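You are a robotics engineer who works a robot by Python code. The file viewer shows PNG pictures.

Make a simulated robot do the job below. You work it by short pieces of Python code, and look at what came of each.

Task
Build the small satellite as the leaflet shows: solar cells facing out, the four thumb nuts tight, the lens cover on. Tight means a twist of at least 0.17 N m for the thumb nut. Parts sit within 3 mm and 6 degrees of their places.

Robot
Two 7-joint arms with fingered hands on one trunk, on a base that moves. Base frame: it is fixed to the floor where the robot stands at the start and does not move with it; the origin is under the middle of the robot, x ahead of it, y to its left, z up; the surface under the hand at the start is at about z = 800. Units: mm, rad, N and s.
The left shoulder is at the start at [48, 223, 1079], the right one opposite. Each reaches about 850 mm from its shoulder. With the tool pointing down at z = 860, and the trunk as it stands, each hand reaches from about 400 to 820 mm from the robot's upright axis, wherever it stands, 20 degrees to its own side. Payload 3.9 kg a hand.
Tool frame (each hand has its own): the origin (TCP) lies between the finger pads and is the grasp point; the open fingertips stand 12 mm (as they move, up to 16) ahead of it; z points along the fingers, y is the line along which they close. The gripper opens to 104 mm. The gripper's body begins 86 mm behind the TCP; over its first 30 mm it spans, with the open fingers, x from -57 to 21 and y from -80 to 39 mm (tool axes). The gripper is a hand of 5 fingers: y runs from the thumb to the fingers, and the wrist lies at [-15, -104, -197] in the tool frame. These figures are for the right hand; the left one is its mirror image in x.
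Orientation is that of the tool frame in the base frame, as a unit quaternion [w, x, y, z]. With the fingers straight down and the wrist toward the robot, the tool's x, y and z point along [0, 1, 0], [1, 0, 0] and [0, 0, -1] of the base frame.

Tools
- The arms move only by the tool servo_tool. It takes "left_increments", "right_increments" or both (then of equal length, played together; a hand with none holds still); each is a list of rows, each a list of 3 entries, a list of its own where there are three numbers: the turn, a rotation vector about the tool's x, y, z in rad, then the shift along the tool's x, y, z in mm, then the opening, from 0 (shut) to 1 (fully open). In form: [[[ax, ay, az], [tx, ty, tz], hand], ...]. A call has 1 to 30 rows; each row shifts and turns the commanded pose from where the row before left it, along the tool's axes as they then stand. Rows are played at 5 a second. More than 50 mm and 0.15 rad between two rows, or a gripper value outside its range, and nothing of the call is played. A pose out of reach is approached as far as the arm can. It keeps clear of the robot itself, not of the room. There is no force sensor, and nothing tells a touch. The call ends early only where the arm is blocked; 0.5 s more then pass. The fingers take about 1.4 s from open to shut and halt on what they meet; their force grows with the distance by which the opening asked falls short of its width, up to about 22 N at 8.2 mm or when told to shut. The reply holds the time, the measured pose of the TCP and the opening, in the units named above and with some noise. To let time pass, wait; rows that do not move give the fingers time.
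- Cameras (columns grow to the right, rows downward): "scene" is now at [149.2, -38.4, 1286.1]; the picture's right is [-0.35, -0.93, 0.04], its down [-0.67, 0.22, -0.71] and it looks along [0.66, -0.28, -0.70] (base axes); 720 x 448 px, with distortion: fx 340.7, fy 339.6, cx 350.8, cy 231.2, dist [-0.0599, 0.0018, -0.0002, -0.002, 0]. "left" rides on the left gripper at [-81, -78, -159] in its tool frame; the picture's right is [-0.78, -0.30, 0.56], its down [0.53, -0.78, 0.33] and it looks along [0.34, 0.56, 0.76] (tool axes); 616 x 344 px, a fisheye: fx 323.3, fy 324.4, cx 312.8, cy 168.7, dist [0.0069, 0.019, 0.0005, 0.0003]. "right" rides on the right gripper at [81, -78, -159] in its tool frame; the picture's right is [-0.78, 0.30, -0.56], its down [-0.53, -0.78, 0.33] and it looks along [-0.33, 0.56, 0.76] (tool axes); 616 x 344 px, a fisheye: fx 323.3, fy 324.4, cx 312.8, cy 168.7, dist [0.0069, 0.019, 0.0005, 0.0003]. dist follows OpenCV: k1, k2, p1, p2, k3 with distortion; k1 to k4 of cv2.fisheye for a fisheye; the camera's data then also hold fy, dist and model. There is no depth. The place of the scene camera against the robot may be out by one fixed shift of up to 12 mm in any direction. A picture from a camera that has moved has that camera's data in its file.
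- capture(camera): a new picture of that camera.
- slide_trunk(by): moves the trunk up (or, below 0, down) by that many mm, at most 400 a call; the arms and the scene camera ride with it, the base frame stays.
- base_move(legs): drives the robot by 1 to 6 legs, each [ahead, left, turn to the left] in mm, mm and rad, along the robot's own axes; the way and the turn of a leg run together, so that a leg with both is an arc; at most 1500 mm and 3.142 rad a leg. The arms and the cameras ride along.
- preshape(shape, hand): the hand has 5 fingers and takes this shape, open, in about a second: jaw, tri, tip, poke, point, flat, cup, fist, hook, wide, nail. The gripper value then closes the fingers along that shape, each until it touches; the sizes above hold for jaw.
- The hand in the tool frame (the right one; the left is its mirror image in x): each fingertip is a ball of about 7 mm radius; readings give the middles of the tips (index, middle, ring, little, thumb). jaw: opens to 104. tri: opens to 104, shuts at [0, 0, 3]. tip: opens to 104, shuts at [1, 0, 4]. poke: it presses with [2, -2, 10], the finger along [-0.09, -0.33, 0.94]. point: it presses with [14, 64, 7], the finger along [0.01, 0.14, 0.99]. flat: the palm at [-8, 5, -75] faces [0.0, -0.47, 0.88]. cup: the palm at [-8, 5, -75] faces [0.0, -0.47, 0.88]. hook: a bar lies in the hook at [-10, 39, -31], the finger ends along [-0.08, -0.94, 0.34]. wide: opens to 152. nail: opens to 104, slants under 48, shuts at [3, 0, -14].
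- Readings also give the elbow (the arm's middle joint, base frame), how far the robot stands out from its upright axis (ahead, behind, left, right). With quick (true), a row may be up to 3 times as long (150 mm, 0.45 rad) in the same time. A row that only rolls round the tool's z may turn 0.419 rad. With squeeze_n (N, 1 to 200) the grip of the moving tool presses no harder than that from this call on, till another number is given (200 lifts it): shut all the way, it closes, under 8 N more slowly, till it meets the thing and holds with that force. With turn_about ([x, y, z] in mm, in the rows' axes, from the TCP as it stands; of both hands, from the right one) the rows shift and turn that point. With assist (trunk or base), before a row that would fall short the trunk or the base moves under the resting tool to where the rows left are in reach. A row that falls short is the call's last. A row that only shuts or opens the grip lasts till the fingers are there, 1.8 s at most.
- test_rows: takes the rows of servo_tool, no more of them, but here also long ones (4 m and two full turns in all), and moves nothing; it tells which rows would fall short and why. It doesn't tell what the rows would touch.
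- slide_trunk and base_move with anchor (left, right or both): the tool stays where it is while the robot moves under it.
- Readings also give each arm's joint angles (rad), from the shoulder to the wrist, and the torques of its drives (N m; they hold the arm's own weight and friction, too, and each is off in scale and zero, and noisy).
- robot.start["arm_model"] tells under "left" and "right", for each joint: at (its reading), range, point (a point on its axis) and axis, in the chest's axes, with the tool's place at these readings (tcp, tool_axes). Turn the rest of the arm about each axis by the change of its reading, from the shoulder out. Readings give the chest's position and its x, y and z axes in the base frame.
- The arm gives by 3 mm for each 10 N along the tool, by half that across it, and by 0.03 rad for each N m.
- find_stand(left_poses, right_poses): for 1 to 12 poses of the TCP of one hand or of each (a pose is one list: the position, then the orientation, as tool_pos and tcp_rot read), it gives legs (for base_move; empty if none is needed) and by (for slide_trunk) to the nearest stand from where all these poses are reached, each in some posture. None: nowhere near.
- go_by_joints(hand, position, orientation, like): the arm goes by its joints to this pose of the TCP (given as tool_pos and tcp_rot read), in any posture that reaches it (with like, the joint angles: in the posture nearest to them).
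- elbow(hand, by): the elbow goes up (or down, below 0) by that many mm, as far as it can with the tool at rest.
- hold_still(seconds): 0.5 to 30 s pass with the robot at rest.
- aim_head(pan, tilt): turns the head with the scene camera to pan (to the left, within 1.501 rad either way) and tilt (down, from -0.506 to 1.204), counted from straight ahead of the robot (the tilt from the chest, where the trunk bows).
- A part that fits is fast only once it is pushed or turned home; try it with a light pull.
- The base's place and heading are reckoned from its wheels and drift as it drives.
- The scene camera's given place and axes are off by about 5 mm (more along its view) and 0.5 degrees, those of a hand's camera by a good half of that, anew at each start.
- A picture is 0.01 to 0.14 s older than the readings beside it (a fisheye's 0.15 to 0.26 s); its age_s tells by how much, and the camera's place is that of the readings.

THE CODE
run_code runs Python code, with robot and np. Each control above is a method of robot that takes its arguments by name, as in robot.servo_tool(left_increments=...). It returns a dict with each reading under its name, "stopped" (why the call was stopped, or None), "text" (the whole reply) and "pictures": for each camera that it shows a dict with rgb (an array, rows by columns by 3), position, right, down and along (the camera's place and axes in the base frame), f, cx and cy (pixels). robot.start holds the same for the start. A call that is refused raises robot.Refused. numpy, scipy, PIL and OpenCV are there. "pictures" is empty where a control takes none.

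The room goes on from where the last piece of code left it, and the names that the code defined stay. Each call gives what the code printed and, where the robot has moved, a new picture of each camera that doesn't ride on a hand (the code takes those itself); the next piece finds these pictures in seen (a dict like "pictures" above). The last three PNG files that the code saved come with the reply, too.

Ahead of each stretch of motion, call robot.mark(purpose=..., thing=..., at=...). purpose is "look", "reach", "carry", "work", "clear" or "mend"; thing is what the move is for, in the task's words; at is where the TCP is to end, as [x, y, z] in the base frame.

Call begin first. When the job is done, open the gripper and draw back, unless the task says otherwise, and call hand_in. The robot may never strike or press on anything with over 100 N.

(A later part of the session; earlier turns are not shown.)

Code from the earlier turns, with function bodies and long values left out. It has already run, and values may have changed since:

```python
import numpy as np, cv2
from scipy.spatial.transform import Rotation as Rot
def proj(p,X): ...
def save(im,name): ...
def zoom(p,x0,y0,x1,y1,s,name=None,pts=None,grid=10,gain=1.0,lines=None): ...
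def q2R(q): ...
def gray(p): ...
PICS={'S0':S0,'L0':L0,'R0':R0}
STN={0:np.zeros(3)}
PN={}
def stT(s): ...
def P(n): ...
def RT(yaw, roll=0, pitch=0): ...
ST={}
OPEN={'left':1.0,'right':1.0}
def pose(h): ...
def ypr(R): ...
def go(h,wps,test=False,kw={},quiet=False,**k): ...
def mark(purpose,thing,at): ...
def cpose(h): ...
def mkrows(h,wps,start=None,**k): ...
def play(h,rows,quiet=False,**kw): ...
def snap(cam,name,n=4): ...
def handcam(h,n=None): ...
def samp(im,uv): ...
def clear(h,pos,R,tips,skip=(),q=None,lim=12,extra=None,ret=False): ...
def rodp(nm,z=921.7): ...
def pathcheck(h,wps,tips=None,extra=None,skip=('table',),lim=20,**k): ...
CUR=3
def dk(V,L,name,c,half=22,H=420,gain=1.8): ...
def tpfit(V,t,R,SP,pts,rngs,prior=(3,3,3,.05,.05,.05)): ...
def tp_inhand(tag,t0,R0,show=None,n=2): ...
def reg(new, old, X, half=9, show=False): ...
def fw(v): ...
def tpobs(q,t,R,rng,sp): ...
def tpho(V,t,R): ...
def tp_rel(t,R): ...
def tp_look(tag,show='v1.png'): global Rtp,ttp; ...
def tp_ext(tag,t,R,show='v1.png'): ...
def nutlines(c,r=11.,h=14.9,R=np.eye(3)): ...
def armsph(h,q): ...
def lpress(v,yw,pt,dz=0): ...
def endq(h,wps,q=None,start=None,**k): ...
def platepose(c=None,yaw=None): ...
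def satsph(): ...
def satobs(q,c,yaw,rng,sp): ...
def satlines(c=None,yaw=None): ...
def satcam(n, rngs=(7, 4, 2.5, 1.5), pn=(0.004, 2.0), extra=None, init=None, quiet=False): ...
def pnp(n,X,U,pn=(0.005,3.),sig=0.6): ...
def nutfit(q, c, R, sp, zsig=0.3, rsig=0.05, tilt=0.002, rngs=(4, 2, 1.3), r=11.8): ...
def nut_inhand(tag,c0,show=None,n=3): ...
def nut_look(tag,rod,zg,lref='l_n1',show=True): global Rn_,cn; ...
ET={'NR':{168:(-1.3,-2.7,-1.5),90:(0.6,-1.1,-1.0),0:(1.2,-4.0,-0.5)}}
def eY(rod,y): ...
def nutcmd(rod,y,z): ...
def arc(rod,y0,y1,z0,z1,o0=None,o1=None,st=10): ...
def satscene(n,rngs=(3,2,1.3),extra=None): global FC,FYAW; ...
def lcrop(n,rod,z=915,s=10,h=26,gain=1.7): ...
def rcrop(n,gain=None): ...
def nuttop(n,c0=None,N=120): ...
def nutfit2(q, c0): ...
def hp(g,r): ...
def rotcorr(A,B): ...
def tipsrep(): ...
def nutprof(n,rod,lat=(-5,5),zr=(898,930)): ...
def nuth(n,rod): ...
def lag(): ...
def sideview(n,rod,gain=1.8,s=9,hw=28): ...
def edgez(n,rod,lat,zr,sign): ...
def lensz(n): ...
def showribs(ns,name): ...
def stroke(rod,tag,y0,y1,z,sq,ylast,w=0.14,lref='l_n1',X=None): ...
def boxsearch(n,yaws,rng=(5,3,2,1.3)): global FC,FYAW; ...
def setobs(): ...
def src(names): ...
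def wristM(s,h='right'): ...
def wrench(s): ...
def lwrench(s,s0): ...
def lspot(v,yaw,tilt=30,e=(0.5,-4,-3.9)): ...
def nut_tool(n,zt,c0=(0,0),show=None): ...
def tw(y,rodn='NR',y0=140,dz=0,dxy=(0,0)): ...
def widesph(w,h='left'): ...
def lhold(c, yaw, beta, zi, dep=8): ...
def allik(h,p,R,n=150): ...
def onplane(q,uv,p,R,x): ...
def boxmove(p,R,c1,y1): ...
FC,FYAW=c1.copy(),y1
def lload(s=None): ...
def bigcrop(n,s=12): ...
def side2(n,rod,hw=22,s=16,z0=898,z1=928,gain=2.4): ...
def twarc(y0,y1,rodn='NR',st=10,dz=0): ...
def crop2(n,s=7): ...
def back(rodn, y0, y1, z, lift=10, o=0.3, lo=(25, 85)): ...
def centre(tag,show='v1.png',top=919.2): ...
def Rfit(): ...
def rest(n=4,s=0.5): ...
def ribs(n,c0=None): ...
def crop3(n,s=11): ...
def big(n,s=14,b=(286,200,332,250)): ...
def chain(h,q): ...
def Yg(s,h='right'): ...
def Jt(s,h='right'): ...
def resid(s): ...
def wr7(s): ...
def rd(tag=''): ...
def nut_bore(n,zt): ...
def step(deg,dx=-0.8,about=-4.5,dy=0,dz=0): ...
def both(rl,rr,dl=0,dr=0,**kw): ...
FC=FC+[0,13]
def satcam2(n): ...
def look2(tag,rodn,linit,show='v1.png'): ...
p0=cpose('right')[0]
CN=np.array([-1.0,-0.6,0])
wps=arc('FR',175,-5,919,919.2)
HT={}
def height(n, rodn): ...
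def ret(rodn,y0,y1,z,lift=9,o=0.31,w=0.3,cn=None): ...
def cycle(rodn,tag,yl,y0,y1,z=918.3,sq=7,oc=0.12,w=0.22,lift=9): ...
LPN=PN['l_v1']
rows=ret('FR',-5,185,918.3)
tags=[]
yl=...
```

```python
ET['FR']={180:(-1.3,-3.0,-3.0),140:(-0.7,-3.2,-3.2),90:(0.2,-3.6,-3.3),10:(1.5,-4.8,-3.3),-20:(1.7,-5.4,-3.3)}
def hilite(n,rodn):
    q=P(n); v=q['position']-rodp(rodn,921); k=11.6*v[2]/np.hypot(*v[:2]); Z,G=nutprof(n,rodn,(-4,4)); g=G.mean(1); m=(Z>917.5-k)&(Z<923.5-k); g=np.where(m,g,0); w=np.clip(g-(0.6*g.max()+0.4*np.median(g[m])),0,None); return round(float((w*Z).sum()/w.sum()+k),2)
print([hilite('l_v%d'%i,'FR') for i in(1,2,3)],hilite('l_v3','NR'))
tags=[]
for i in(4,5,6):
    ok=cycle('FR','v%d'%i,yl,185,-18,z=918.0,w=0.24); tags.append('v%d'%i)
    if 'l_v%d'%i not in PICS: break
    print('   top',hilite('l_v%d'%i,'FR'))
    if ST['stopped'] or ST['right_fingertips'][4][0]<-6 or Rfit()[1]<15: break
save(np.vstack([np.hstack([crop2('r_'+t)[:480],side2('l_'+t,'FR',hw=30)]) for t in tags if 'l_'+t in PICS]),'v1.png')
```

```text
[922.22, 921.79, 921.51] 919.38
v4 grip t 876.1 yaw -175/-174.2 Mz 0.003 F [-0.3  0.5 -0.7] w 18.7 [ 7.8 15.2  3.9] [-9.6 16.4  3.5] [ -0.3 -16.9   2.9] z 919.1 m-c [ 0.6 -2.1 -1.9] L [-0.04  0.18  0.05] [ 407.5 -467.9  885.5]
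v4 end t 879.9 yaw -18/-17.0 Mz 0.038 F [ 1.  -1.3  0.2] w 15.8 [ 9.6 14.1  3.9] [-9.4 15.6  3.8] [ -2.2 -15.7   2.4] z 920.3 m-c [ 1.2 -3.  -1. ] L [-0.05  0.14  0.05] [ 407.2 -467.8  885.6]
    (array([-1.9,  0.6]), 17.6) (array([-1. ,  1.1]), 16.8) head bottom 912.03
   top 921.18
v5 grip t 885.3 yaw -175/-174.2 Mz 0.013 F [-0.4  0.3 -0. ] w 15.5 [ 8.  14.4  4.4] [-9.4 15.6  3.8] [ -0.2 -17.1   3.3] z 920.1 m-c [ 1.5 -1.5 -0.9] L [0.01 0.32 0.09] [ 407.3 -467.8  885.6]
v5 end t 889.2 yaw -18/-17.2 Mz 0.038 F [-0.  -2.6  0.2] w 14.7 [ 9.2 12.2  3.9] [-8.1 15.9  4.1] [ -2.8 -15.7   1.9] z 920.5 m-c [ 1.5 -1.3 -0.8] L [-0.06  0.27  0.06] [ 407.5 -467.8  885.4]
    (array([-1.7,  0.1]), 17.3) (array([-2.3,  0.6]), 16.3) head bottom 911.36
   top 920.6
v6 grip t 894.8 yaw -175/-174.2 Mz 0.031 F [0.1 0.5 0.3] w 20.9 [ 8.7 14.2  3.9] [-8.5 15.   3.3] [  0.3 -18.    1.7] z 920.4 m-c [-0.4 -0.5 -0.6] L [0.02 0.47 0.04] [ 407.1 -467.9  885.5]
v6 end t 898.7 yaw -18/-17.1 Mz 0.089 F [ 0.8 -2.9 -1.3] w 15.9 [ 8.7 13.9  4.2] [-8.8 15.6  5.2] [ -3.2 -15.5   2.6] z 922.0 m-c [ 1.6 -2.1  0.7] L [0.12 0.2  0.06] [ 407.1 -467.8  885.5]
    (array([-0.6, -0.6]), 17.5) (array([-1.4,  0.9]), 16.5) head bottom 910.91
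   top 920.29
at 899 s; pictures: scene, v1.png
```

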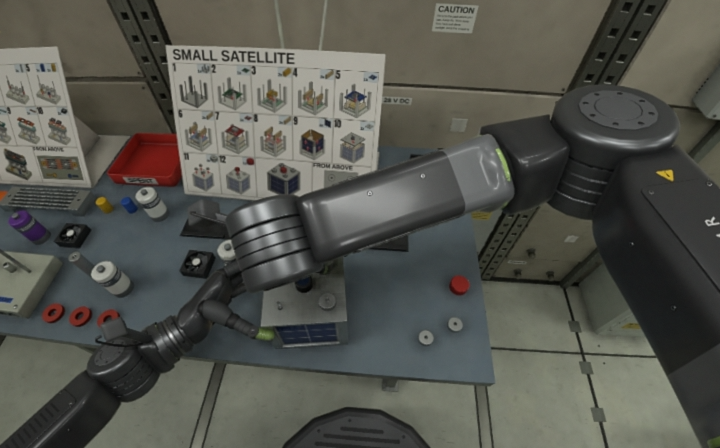

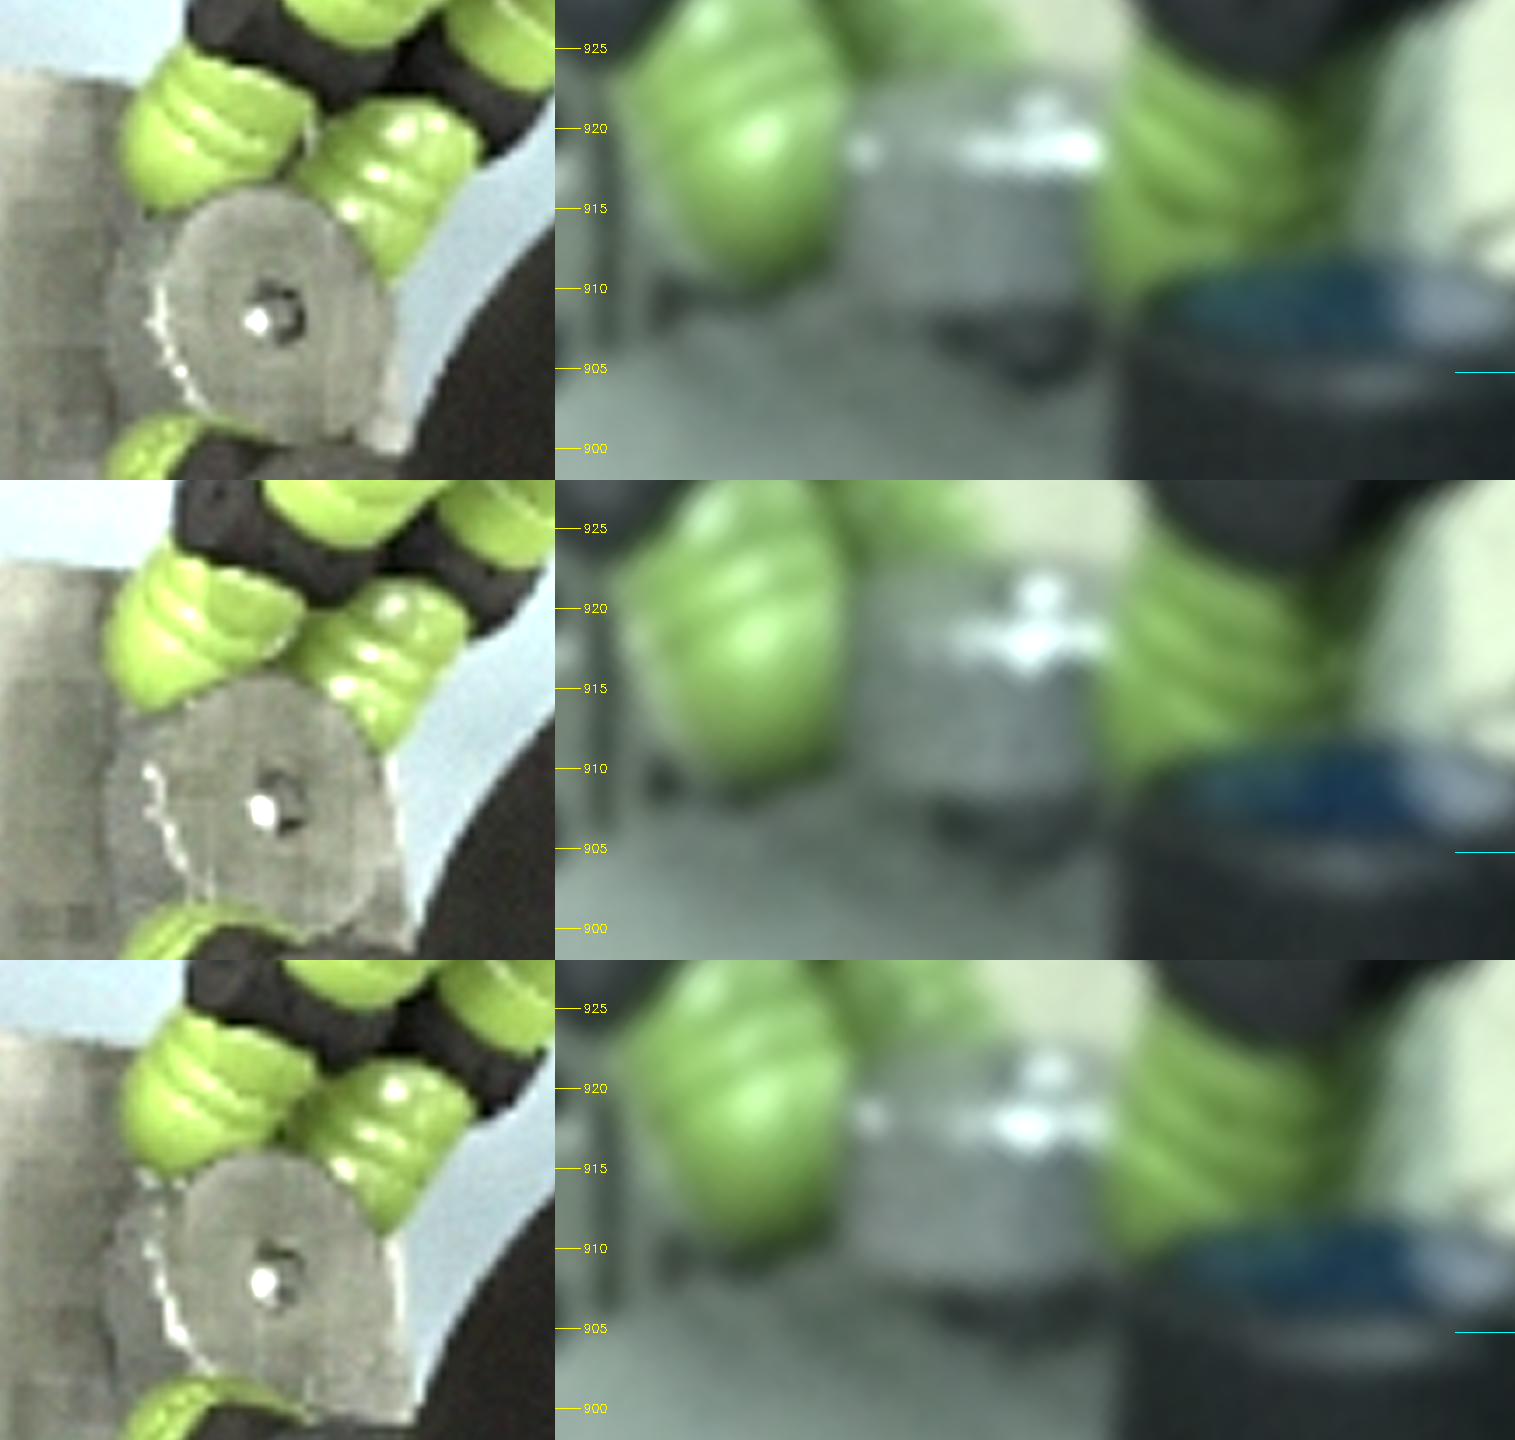

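```python
tags=[]
for i in(7,8):
    ok=cycle('FR','v%d'%i,yl,185,-18,z=917.8,w=0.24,sq=8); tags.append('v%d'%i)
    if 'l_v%d'%i not in PICS: break
    print('   top',hilite('l_v%d'%i,'FR'),'NR',hilite('l_v%d'%i,'NR'),height('l_v%d'%i,'NR'))
    if ST['stopped'] or ST['right_fingertips'][4][0]<-6 or Rfit()[1]<15: break
save(np.vstack([np.hstack([crop2('r_'+t)[:480],side2('l_'+t,'FR',hw=30)]) for t in tags if 'l_'+t in PICS]),'v1.png')
```

```text
v7 grip t 904.1 yaw -175/-174.1 Mz 0.075 F [-0.1  0.4  0.5] w 19.0 [ 9.3 14.9  2.8] [-9.1 14.8  3.5] [  0.1 -16.2   2.6] z 920.2 m-c [ 0.9 -1.  -0.6] L [-0.02  0.25  0.07] [ 407.3 -467.9  885.5]
v7 end t 907.9 yaw -18/-16.8 Mz 0.113 F [ 3.2 -2.4  1.1] w 16.3 [ 9.2 15.   4. ] [-9.5 15.5  4. ] [ -4.9 -14.7   2.1] z 920.8 m-c [ 1.2 -2.2 -0.3] L [-0.11  0.28  0.02] [ 407.3 -467.5  885.6]
    (array([0.2, 0.7]), 16.9) (array([-0.5,  1.4]), 16.7) head bottom 910.64
   top 919.89 NR 919.38 909.83
v8 grip t 913.7 yaw -175/-174.3 Mz 0.039 F [-0.   0.1  0.7] w 18.1 [ 8.2 13.8  4. ] [-9.5 15.5  4. ] [  0.2 -16.8   1.8] z 920.2 m-c [ 2.6 -0.9 -0.6] L [0.03 0.17 0.08] [ 407.3 -467.7  885.5]
v8 end t 917.6 yaw -18/-17.0 Mz 0.078 F [ 1.4 -2.1 -0.1] w 13.4 [ 9.1 13.5  4. ] [-7.6 16.1  4. ] [ -4.4 -16.6   3. ] z 921.8 m-c [ 2.  -1.9  0.7] L [-0.09  0.21  0.  ] [ 407.2 -467.6  885.4]
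    (array([-2. ,  0.1]), 17.1) (array([-1.5,  0.2]), 17.0) head bottom 910.36
   top 919.44 NR 919.28 909.84
at 918 s; pictures: scene, v1.png
```

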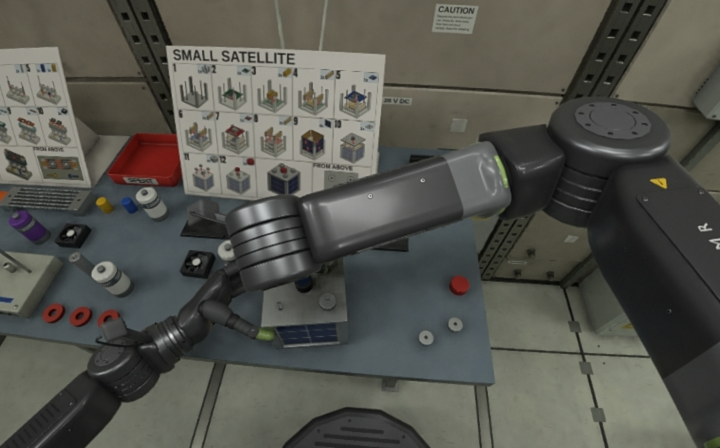

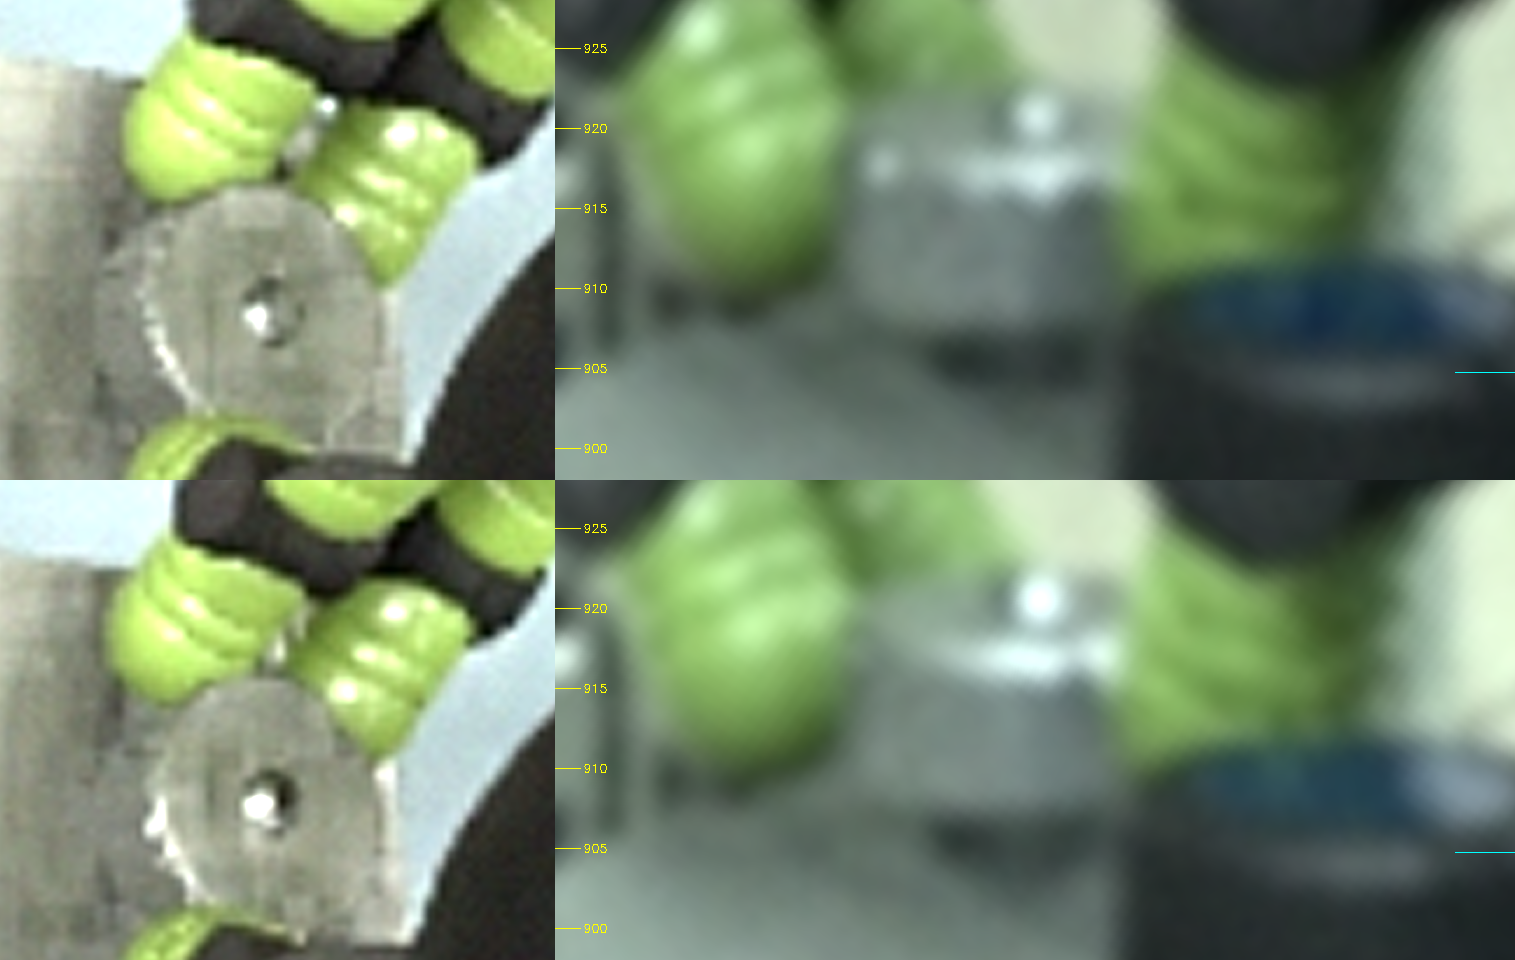

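```python
CN=np.array([-3.3,-0.3,0]); mark('work','thumb nut (far right), tightened',nutcmd('FR',60,917.8))
play('right',ret('FR',-18,185,917.8),quiet=True,quick=True); rd('open'); snap('scene','s_w0',3); satscene('s_w0'); c=centre('w0',top=919.4)
```

```text
open t 922.0 yaw -175/-174.1 Mz -0.018 F [-0.   0.9  0.9] w 31.2 [ 8.9 22.8  3.4] [-7.6 23.1  4.2] [ -0.4 -24.2   2.6] z 920.0 m-c [ 1.5 -1.4 -0.8] L [ 0.04 -0.31  0.05] [ 407.5 -467.7  885.4]
s_w0 patches 6 shift [0.51 0.33] res 0.15 
box [ 412.26 -520.61    9.17] moved [ 0.08 -0.77  0.84] n 144 good 123
r_w0 n 102 good 97 pn [ 3.19  9.59 -5.43 -0.47 -1.33 -3.64]
vision [ 450.58 -550.32  917.69] [-174.45   -0.4    -0.55] vis-cmd [-1.45 -1.46 -3.11] [0.35 0.59 0.55]
nut in tool [-1.9  -1.   -1.71] world [ 451.41 -548.35  919.4 ]
at 922 s; pictures: scene, v1.png
```

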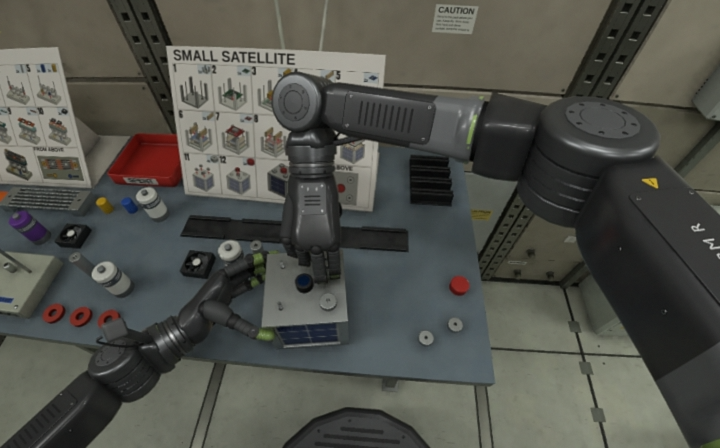

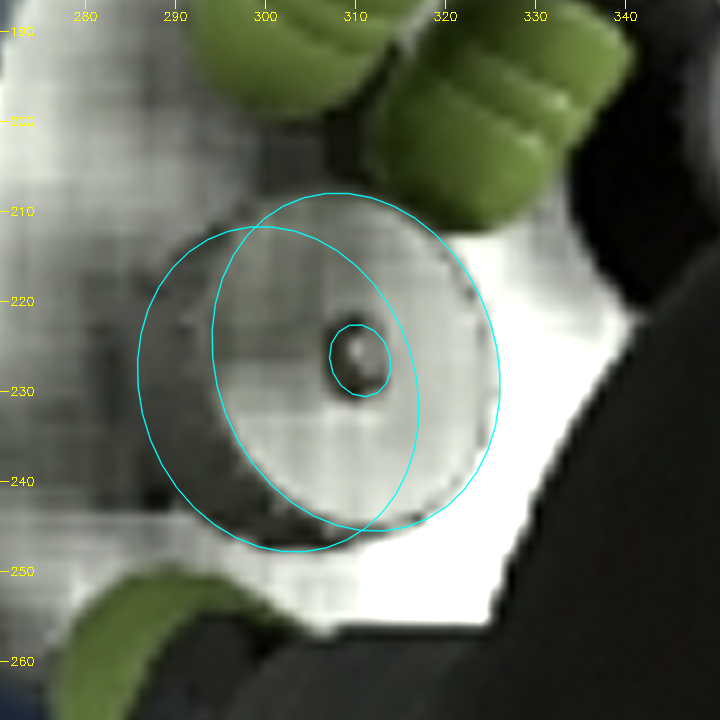

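```python
def nutxy(n,c0,zt=-1.5):
    q=dict(handcam('right'),rgb=PICS[n]['rgb'],name='x'); g=cv2.GaussianBlur(gray(q),(0,0),0.6); gm=np.sqrt(np.hypot(cv2.Sobel(g,cv2.CV_32F,1,0),cv2.Sobel(g,cv2.CV_32F,0,1)))
    rgb=q['rgb'].astype(np.float32); green=cv2.dilate(((rgb[...,1]-rgb[...,2])>0.28*rgb[...,1]+4).astype(np.uint8),np.ones((3,3)))
    gm=gm*(1-green); an=np.radians(np.r_[np.arange(-55,20,5),np.arange(150,235,5),np.arange(75,100,5)]); D=np.c_[np.cos(an),np.sin(an),0*an]; a2=np.linspace(0,6.283,16,endpoint=False); D2=np.c_[np.cos(a2),np.sin(a2),0*a2]
    x=np.array([c0[0],c0[1],zt])
    for st,k in((0.5,5),(0.15,4)):
        G=[x+[i*st,j*st,0] for i in range(-k,k+1) for j in range(-k,k+1)]; sc=[samp(gm,proj(q,c+11.8*D)[None]).mean()+0.7*samp(gm,proj(q,c+2.9*D2)[None]).mean() for c in G]; x=G[int(np.argmax(sc))]
    return x
for n in['r_q148','r_q124','r_q112','r_s148','r_t1']: print(n,nutxy(n,(-3.5,0)))
LOG=[]
def tstep(deg,xt,tag,gain=True):
    w=wr7(ST); xn=LOG[-1]['xn']; dx=float(np.clip(0.6*(xn[0]-xt),-1.2,1.2)); dy=float(np.clip(-w[1]/4,-1,1)); dz=float(np.clip(-w[2]/4,-1,1))
    a=np.radians(deg); c=np.array([xt,-0.3,0]); n=int(np.ceil(deg/8.3)); R=cpose('right')[1]; y=ypr(R)[0]%360; y=y-360 if y>270 else y
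    t=c-Rot.from_rotvec([0,0,a/n]).apply(c)+(np.array([dx,dy,dz])+R.T@(eY(ROD,y)-eY(ROD,y-deg)))/n
    play('right',[[[0,0,a/n],t.tolist(),OPEN['right']]]*n,quiet=True); return note(tag)
def note(tag):
    mz=rd(tag); snap('right','r_'+tag,2); xn=nutxy('r_'+tag,LOG[-1]['xn'] if LOG else CN); LOG.append(dict(tag=tag,mz=mz,xn=xn,R=Rfit()[1],th=ST['right_fingertips'][4][0],F=wr7(ST)[:3])); print('     nut',np.round(xn[:2],1),Rfit()); return LOG[-1]
ROD='FR'
play('right',[[[0,0,0],[0,0,0],0.03]],quiet=True,squeeze_n=20); note('w1')
for i in range(2,6):
    s=LOG[-1]
    if s['R']<15.3 or s['xn'][0]<-5.5 or s['th']<-3 or (s['mz']>0.12 and len(LOG)>1): break
    tstep(16,-3.2,'w%d'%i)
save(np.hstack([big('r_'+s['tag'],8) for s in LOG]),'v1.png')
```

```text
r_q148 [-3.65 -1.35 -1.5 ]
r_q124 [-3.85 -1.5  -1.5 ]
r_q112 [-4.65 -1.35 -1.5 ]
r_s148 [-2.   -1.15 -1.5 ]
r_t1 [-5.65 -1.35 -1.5 ]
w1 t 923.1 yaw -175/-174.2 Mz -0.025 F [-0.   0.6  0.2] w 17.3 [ 9.  12.7  4. ] [-9.  17.   3.6] [ -0.4 -16.    3.3] z 920.0 m-c [ 1.5 -1.4 -0.8] L [ 0.11 -0.02  0.1 ] [ 407.3 -467.9  885.3]
     nut [-1.9 -2. ] (array([-3.3,  0.9]), 17.1)
w2 t 924.0 yaw 169/169.7 Mz 0.053 F [-0.6  0.3  0.1] w 13.9 [ 8.5 12.6  4.5] [-8.2 15.9  3.6] [  0.1 -15.2   2.7] z 920.0 m-c [ 2.3 -1.2 -0.9] L [0.09 0.19 0.12] [ 407.1 -467.6  885.4]
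     nut [-2.6 -1.1] (array([-2.5,  0.8]), 16.2)
w3 t 924.9 yaw 153/154.0 Mz 0.228 F [-3.4  0.6  1.7] w 13.7 [10.  11.8  4. ] [-7.1 17.7  5. ] [ -1.8 -17.3   2.5] z 921.4 m-c [ 0.3 -2.5  0.4] L [-0.09 -0.11  0.01] [ 407.8 -467.5  885.5]
     nut [-3.7 -1.2] (array([-3.5,  0.3]), 17.7)
at 925 s; pictures: scene, v1.png
```

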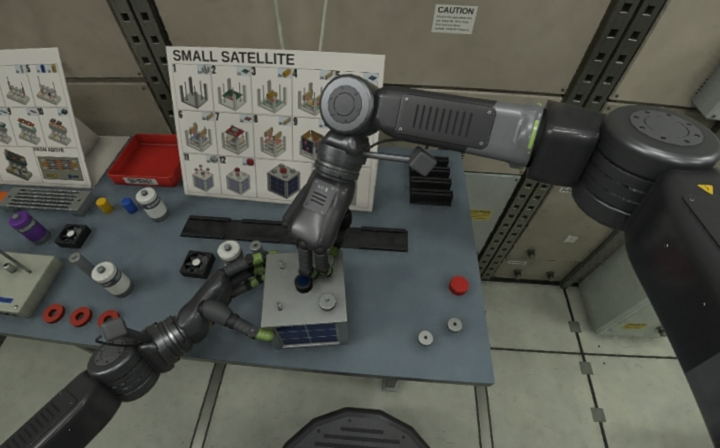

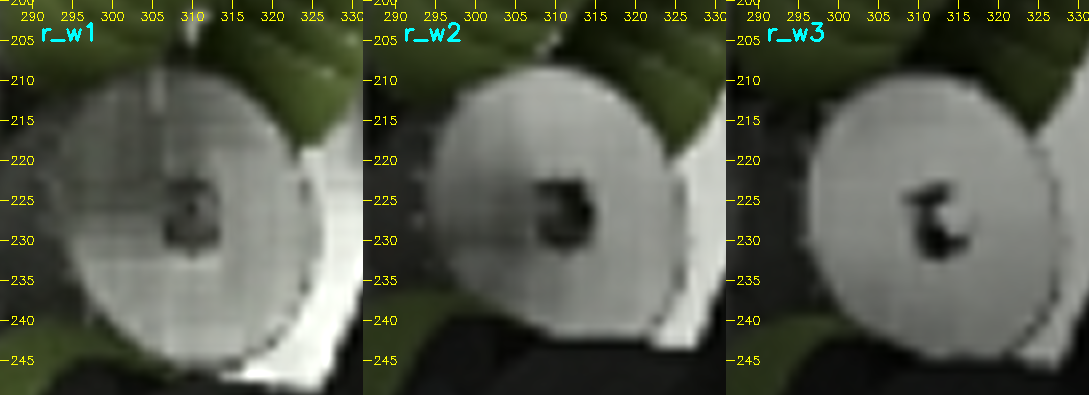

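```python
rest(3); snap('left','l_w3',4); snap('scene','s_w3',4); satcam('l_w3',rngs=(4,2.5,1.5),pn=(0.008,3),init=LPN,quiet=True); print(height('l_w3','FR'),hilite('l_w3','FR'))
save(np.hstack([zoom(PICS['l_w3'],365,150,445,240,9,gain=2.2)[:800],zoom(PICS['s_w3'],280,240,345,305,12.4,gain=1.8)[:800]]),'v1.png')
save(np.hstack([big('r_'+s['tag']) for s in LOG]),'v2.png')
pv,Rv=pose('right'); print(clear('right',pv+[-2,0,-2.5],Rv,ST['right_fingertips'],lim=8))
```

```text
t 925.4 yaw 153/153.7 Mz 0.067 F [-2.8  0.8  1.6] w 9.1 [ 9.8 10.6  3.4] [-8.4 16.   4.8] [  0.  -15.    4.5] z 921.6 m-c [ 0.6 -2.1  0.6] L [ 0.05 -0.19  0.05] [ 407.3 -467.8  885.5]
 t 925.9 yaw 153/153.6 Mz -0.014 F [-2.7  0.9 -0.5] w 8.7 [8.8 8.5 3. ] [-8.3 15.4  4.2] [  1.4 -11.2   3.9] z 921.3 m-c [ 2.7 -2.4  0.3] L [ 0.12 -0.05  0.08] [ 407.3 -467.8  885.4]
 t 926.4 yaw 153/153.6 Mz -0.002 F [-3.   1.5  0.5] w 8.4 [7.4 7.1 2.9] [-8.9 15.3  3.6] [  1.4 -11.2   3.9] z 921.3 m-c [ 2.7 -2.5  0.3] L [0.1  0.03 0.1 ] [ 407.1 -467.8  885.4]
mean Mz 0.017
909.86 918.99
[(2.3, 'rodFR', 'indextip'), (3.2, 'sat', 'thumbtip'), (3.9, 'lens', 'middle')]
at 926 s; pictures: scene, v1.png, v2.png
```

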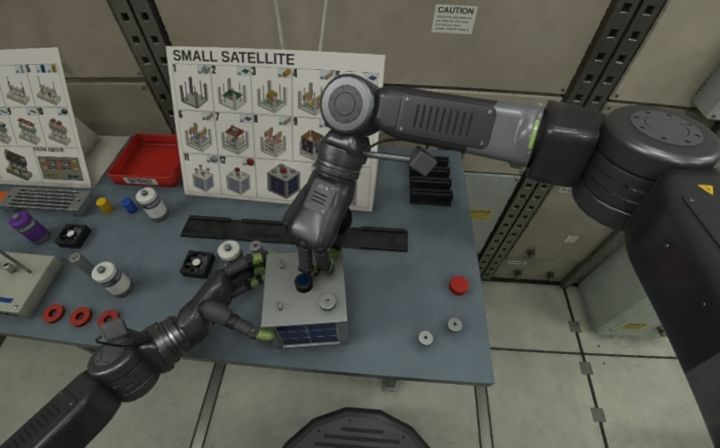

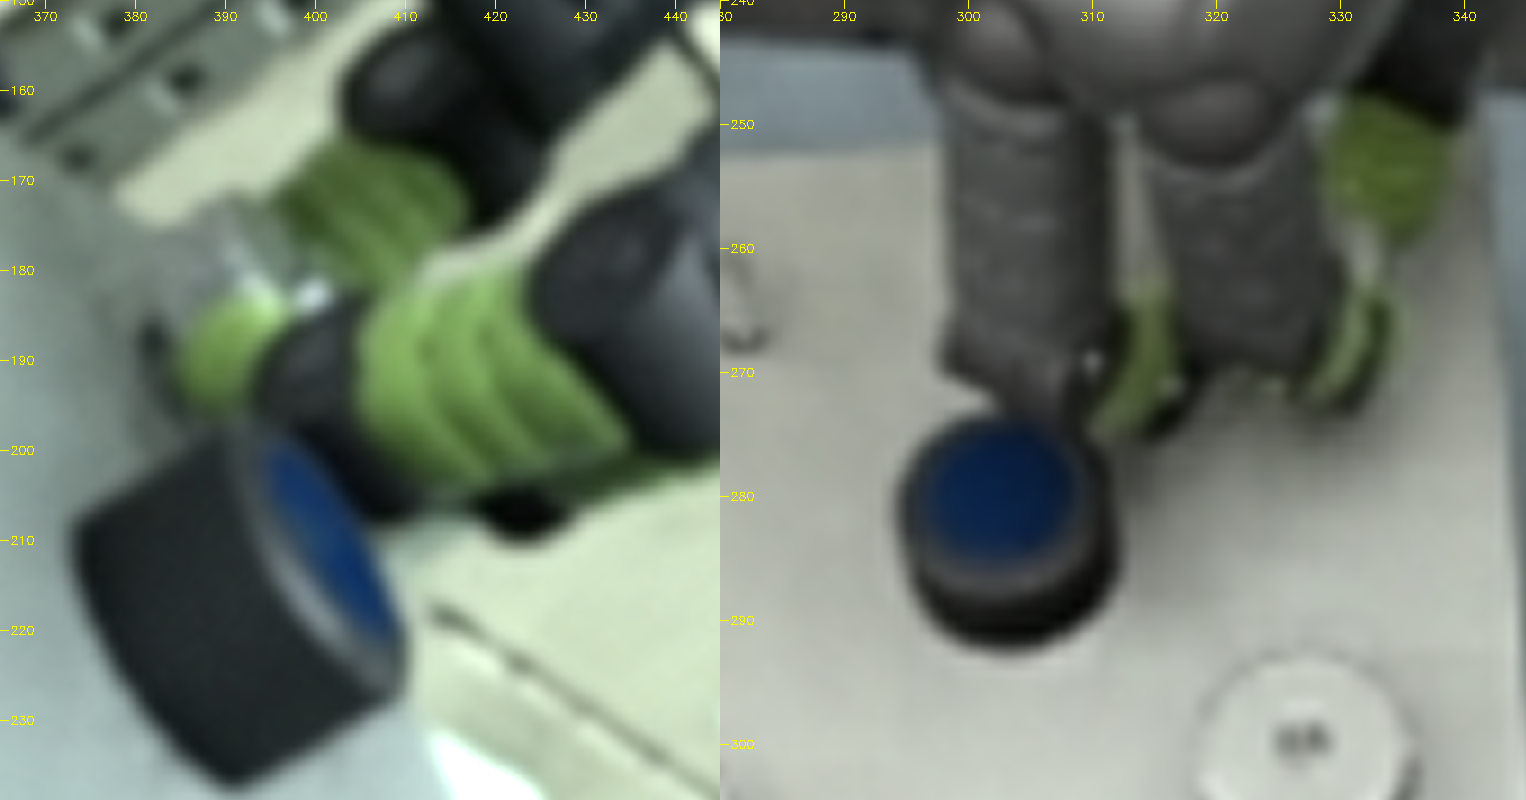

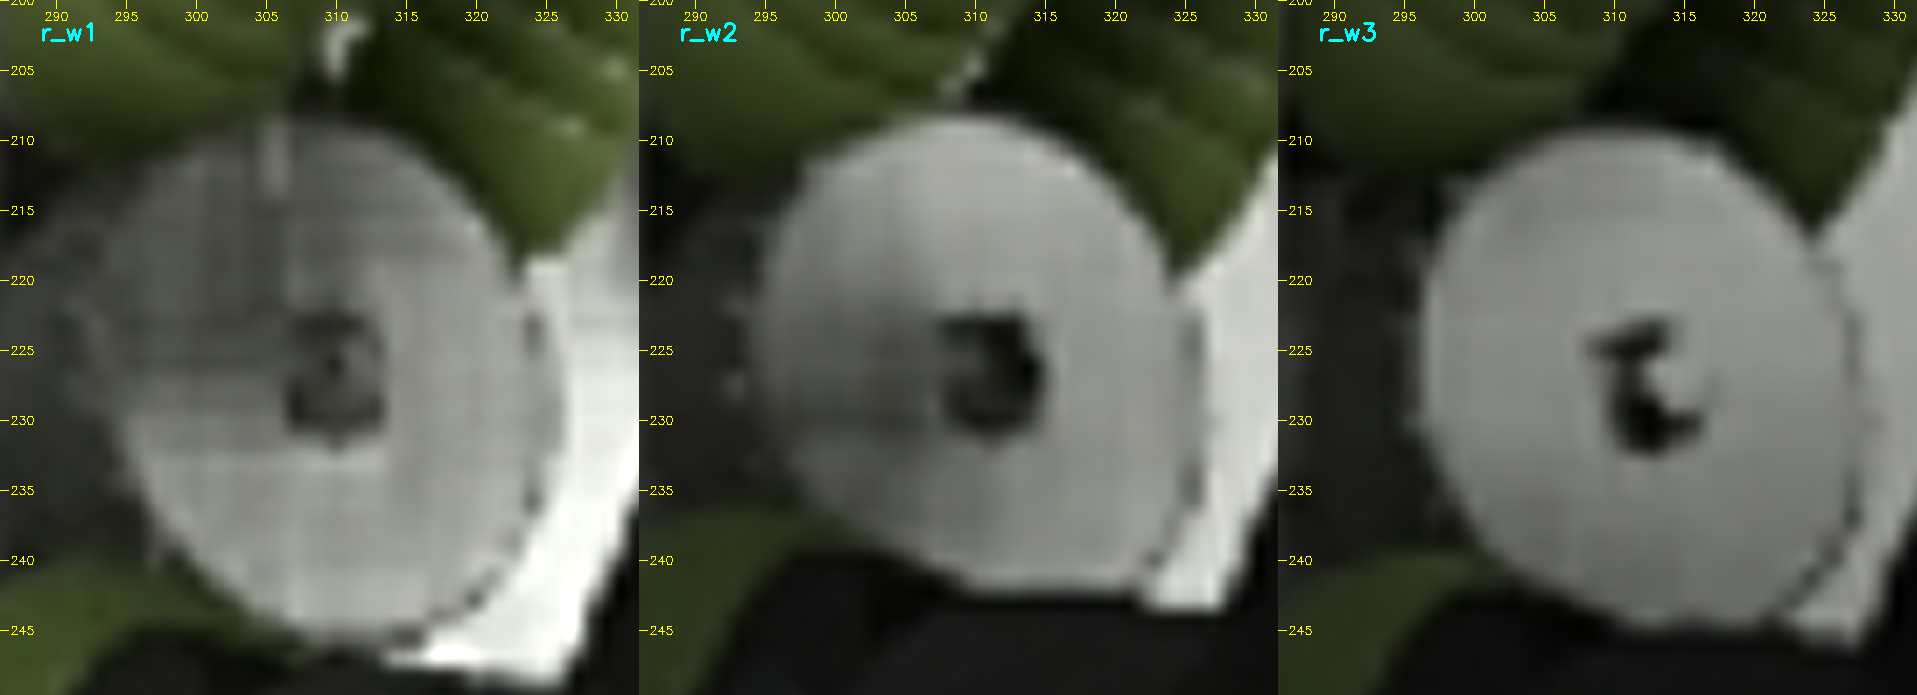

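```python
def ribphase(n,c0=(-3,-1),zt=-1.5,a0=-62,a1=12,ret=False):
    c=nutxy(n,c0,zt); q=dict(handcam('right'),rgb=PICS[n]['rgb'],name='x'); g=gray(q); rgb=q['rgb'].astype(np.float32); green=cv2.dilate(((rgb[...,1]-rgb[...,2])>0.28*rgb[...,1]+4).astype(np.uint8),np.ones((3,3))).astype(np.float32)
    an=np.arange(a0-15,a1+15,0.5); rr=np.arange(12.4,13.4,0.15); A=np.radians(an); X=c+rr[:,None,None]*np.stack([np.cos(A),np.sin(A),0*A],-1)[None]; uv=proj(q,X).astype(np.float32)
    G=np.log(np.clip(cv2.remap(g,uv[...,0],uv[...,1],cv2.INTER_CUBIC),3,None)).mean(0); ok=samp(green,uv).max(0)<0.2
    hp=G-np.convolve(np.pad(G,18,'edge'),np.ones(37)/37,'valid'); w=((an>a0)&(an<a1)&ok)*1.; w=np.convolve(w,np.hanning(15)/np.hanning(15).sum(),'same')*ok
    z=(w*hp*np.exp(1j*20*A)).sum()/max(w.sum(),1); ph=np.degrees(np.angle(z))/20; qual=abs(z)*1.414/(np.sqrt((w*hp**2).sum()/max(w.sum(),1))+1e-6)
    yaw=ypr(stT(STN[CUR])[0]@q2R(PICS[n]['state']['right_tcp_rot']))[0]
    return round((yaw-ph)%18,1),round(ph,1),round(qual,2),round(abs(z),3),np.round(c[:2],1)
for n in['r_p9','r_q0','r_q148','r_q136','r_q124','r_q1','r_q112','r_q2']: print(n,ribphase(n))
print('box +2.8')
for n in['r_q6','r_q7','r_q8','r_s0','r_s155','r_s148','r_s1','r_s2','r_t0','r_t1']: print(n,ribphase(n,c0=(-5,-1) if n in('r_s2','r_t0','r_t1') else (-2,-1),zt=1.3 if n=='r_q6' else 0.5 if n=='r_q7' else -1.5))
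print('FR')
for n in['r_v8','r_w0','r_w1','r_w2','r_w3']: print(n,ribphase(n,c0=(-2,-1)))
```

```text
r_p9 (np.float64(11.3), np.float64(5.6), np.float64(0.33), np.float64(0.03), array([-2.2, -1.5]))
r_q0 (np.float64(11.1), np.float64(5.6), np.float64(0.66), np.float64(0.059), array([-2.4, -2.2]))
r_q148 (np.float64(10.5), np.float64(-5.6), np.float64(0.8), np.float64(0.131), array([-3.6, -1.4]))
r_q136 (np.float64(16.2), np.float64(-5.2), np.float64(0.77), np.float64(0.104), array([-4.2, -1.4]))
r_q124 (np.float64(6.0), np.float64(-7.1), np.float64(0.9), np.float64(0.094), array([-3.8, -1.5]))
r_q1 (np.float64(6.0), np.float64(-7.1), np.float64(0.89), np.float64(0.114), array([-4.3, -1.4]))
r_q112 (np.float64(17.0), np.float64(6.0), np.float64(0.85), np.float64(0.095), array([-4.6, -1.4]))
r_q2 (np.float64(2.5), np.float64(2.5), np.float64(0.96), np.float64(0.167), array([-4.4, -0.4]))
box +2.8
r_q6 (np.float64(5.7), np.float64(-4.9), np.float64(0.67), np.float64(0.058), array([-1.6, -0.6]))
r_q7 (np.float64(5.9), np.float64(-5.1), np.float64(0.73), np.float64(0.054), array([-1.8, -1.2]))
r_q8 (np.float64(4.1), np.float64(-3.3), np.float64(0.84), np.float64(0.083), array([-1.6, -1.5]))
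r_s0 (np.float64(5.9), np.float64(-4.9), np.float64(0.78), np.float64(0.099), array([-2.2, -1.2]))
r_s155 (np.float64(4.7), np.float64(7.1), np.float64(0.71), np.float64(0.081), array([-2. , -1.2]))
r_s148 (np.float64(5.8), np.float64(-0.7), np.float64(0.89), np.float64(0.153), array([-2. , -1.2]))
r_s1 (np.float64(3.8), np.float64(1.0), np.float64(0.87), np.float64(0.084), array([-1.3, -1.8]))
r_s2 (np.float64(2.6), np.float64(2.2), np.float64(0.74), np.float64(0.089), array([-5.5, -1.2]))
r_t0 (np.float64(4.5), np.float64(0.5), np.float64(0.72), np.float64(0.102), array([-5.6, -0.8]))
r_t1 (np.float64(11.9), np.float64(4.1), np.float64(0.55), np.float64(0.086), array([-6.4, -3. ]))
FR
r_v8 (np.float64(12.5), np.float64(6.5), np.float64(0.66), np.float64(0.044), array([-1.5, -3. ]))
r_w0 (np.float64(17.8), np.float64(6.1), np.float64(0.87), np.float64(0.054), array([-1.7, -1.5]))
r_w1 (np.float64(17.0), np.float64(6.8), np.float64(0.82), np.float64(0.064), array([-2. , -1.8]))
r_w2 (np.float64(2.1), np.float64(5.6), np.float64(0.81), np.float64(0.12), array([-2.5, -1.2]))
r_w3 (np.float64(8.7), np.float64(1.3), np.float64(0.75), np.float64(0.134), array([-3.8, -1.2]))
at 926 s; pictures: none, as the robot has not moved
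```

```python
import inspect
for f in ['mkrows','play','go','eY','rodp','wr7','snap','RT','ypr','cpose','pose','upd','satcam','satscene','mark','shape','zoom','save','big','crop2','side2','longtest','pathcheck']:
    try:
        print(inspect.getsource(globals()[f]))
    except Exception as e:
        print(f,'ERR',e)
print(ET, CN, LPN, OPEN, FC, FYAW)
print({k:v for k,v in ST.items() if k not in('pictures','text')})
for c in ['scene','left','right']: snap(c,c[0]+'_a0',2)
save(np.vstack([cv2.resize(PICS['s_a0']['rgb'],(1232,766)),np.hstack([PICS['l_a0']['rgb'],PICS['r_a0']['rgb']])]),'v1.png')
```

```text
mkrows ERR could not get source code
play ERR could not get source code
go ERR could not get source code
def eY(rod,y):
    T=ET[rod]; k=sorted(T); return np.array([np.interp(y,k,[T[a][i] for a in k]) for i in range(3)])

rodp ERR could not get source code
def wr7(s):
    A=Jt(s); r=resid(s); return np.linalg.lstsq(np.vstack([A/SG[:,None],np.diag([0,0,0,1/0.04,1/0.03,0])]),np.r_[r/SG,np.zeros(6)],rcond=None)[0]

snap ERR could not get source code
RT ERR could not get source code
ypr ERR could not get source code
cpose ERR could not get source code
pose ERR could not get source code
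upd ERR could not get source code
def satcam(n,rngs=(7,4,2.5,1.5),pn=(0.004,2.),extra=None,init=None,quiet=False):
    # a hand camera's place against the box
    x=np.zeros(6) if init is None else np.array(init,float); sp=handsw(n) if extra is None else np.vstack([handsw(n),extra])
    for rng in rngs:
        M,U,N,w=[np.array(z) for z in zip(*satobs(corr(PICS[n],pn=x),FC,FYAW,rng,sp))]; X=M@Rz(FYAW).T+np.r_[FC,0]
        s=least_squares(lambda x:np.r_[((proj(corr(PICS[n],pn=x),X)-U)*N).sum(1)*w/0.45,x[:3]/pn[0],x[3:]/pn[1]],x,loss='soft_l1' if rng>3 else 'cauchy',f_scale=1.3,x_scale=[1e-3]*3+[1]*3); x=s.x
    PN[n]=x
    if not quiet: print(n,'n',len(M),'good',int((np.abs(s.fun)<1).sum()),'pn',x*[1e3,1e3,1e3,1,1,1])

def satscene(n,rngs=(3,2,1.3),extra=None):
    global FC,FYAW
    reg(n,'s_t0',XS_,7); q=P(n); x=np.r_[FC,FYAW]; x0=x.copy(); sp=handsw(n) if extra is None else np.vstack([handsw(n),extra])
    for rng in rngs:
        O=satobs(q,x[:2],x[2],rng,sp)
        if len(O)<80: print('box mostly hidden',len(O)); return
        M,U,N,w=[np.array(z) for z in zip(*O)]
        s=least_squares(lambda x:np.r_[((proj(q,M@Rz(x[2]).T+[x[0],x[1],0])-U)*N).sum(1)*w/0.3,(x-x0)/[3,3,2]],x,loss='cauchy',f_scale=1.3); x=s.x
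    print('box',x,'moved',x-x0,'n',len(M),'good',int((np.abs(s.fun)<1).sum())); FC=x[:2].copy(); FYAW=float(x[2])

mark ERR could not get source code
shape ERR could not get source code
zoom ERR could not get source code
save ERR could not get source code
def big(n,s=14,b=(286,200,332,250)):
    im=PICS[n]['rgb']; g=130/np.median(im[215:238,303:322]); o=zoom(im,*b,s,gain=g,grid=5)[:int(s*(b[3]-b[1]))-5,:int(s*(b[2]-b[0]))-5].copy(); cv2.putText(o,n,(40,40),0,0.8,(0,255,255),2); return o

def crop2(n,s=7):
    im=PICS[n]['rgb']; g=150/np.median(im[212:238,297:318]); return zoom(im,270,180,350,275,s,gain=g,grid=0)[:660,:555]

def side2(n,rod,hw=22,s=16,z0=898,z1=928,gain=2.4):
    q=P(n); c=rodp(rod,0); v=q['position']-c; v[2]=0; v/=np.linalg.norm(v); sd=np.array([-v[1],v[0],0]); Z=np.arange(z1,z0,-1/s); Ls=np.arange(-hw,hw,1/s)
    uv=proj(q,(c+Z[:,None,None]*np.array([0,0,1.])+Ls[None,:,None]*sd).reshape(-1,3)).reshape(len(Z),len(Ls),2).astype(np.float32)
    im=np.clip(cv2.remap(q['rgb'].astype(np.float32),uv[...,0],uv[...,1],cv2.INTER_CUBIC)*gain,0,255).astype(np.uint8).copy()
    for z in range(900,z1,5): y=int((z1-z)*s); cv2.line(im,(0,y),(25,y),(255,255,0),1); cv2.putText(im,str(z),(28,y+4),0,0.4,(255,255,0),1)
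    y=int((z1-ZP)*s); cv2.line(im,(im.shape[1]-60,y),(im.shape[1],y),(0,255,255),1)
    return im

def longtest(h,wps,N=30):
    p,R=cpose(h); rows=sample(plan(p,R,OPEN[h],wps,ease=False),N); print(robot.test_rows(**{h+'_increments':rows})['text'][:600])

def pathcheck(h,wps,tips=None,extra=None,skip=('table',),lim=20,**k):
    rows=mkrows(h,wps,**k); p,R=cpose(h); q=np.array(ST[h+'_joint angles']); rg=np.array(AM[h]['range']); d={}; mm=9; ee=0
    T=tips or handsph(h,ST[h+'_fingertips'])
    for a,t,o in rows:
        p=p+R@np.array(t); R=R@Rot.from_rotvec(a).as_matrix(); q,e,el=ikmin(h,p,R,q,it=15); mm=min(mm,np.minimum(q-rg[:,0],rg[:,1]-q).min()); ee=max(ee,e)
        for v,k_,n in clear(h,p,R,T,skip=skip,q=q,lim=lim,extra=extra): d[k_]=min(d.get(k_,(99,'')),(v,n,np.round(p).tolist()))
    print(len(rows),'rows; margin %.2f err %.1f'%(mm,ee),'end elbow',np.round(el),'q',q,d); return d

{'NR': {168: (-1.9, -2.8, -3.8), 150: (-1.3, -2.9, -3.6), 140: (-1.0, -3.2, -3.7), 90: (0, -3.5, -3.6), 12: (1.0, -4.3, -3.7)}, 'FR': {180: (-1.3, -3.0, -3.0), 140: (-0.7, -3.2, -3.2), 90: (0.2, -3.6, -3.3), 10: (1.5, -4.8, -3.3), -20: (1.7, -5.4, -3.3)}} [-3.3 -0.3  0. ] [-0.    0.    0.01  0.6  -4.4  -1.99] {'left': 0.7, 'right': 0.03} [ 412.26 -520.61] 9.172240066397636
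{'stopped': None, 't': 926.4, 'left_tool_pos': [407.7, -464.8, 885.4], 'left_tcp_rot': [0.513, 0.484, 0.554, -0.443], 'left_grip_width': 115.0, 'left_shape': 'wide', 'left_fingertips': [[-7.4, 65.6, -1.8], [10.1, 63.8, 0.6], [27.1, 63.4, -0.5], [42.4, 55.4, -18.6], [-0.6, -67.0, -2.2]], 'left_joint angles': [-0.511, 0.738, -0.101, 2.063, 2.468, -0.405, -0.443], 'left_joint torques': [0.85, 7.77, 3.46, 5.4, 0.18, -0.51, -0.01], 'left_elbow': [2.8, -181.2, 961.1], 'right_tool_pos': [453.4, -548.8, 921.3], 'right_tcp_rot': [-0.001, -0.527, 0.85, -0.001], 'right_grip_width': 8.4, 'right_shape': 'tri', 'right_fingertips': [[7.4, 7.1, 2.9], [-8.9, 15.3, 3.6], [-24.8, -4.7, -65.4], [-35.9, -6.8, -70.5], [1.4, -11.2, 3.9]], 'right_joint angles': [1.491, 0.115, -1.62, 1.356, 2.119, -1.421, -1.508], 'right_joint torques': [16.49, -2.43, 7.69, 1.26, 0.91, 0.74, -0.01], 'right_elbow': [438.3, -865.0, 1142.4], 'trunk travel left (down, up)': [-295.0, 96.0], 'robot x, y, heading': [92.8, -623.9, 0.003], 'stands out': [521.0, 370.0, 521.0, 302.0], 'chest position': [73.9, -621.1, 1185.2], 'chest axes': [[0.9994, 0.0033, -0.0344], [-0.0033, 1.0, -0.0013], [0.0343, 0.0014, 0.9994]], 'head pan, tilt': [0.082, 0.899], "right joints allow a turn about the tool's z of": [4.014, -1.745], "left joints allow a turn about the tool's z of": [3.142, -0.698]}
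at 926 s; pictures: v1.png
```

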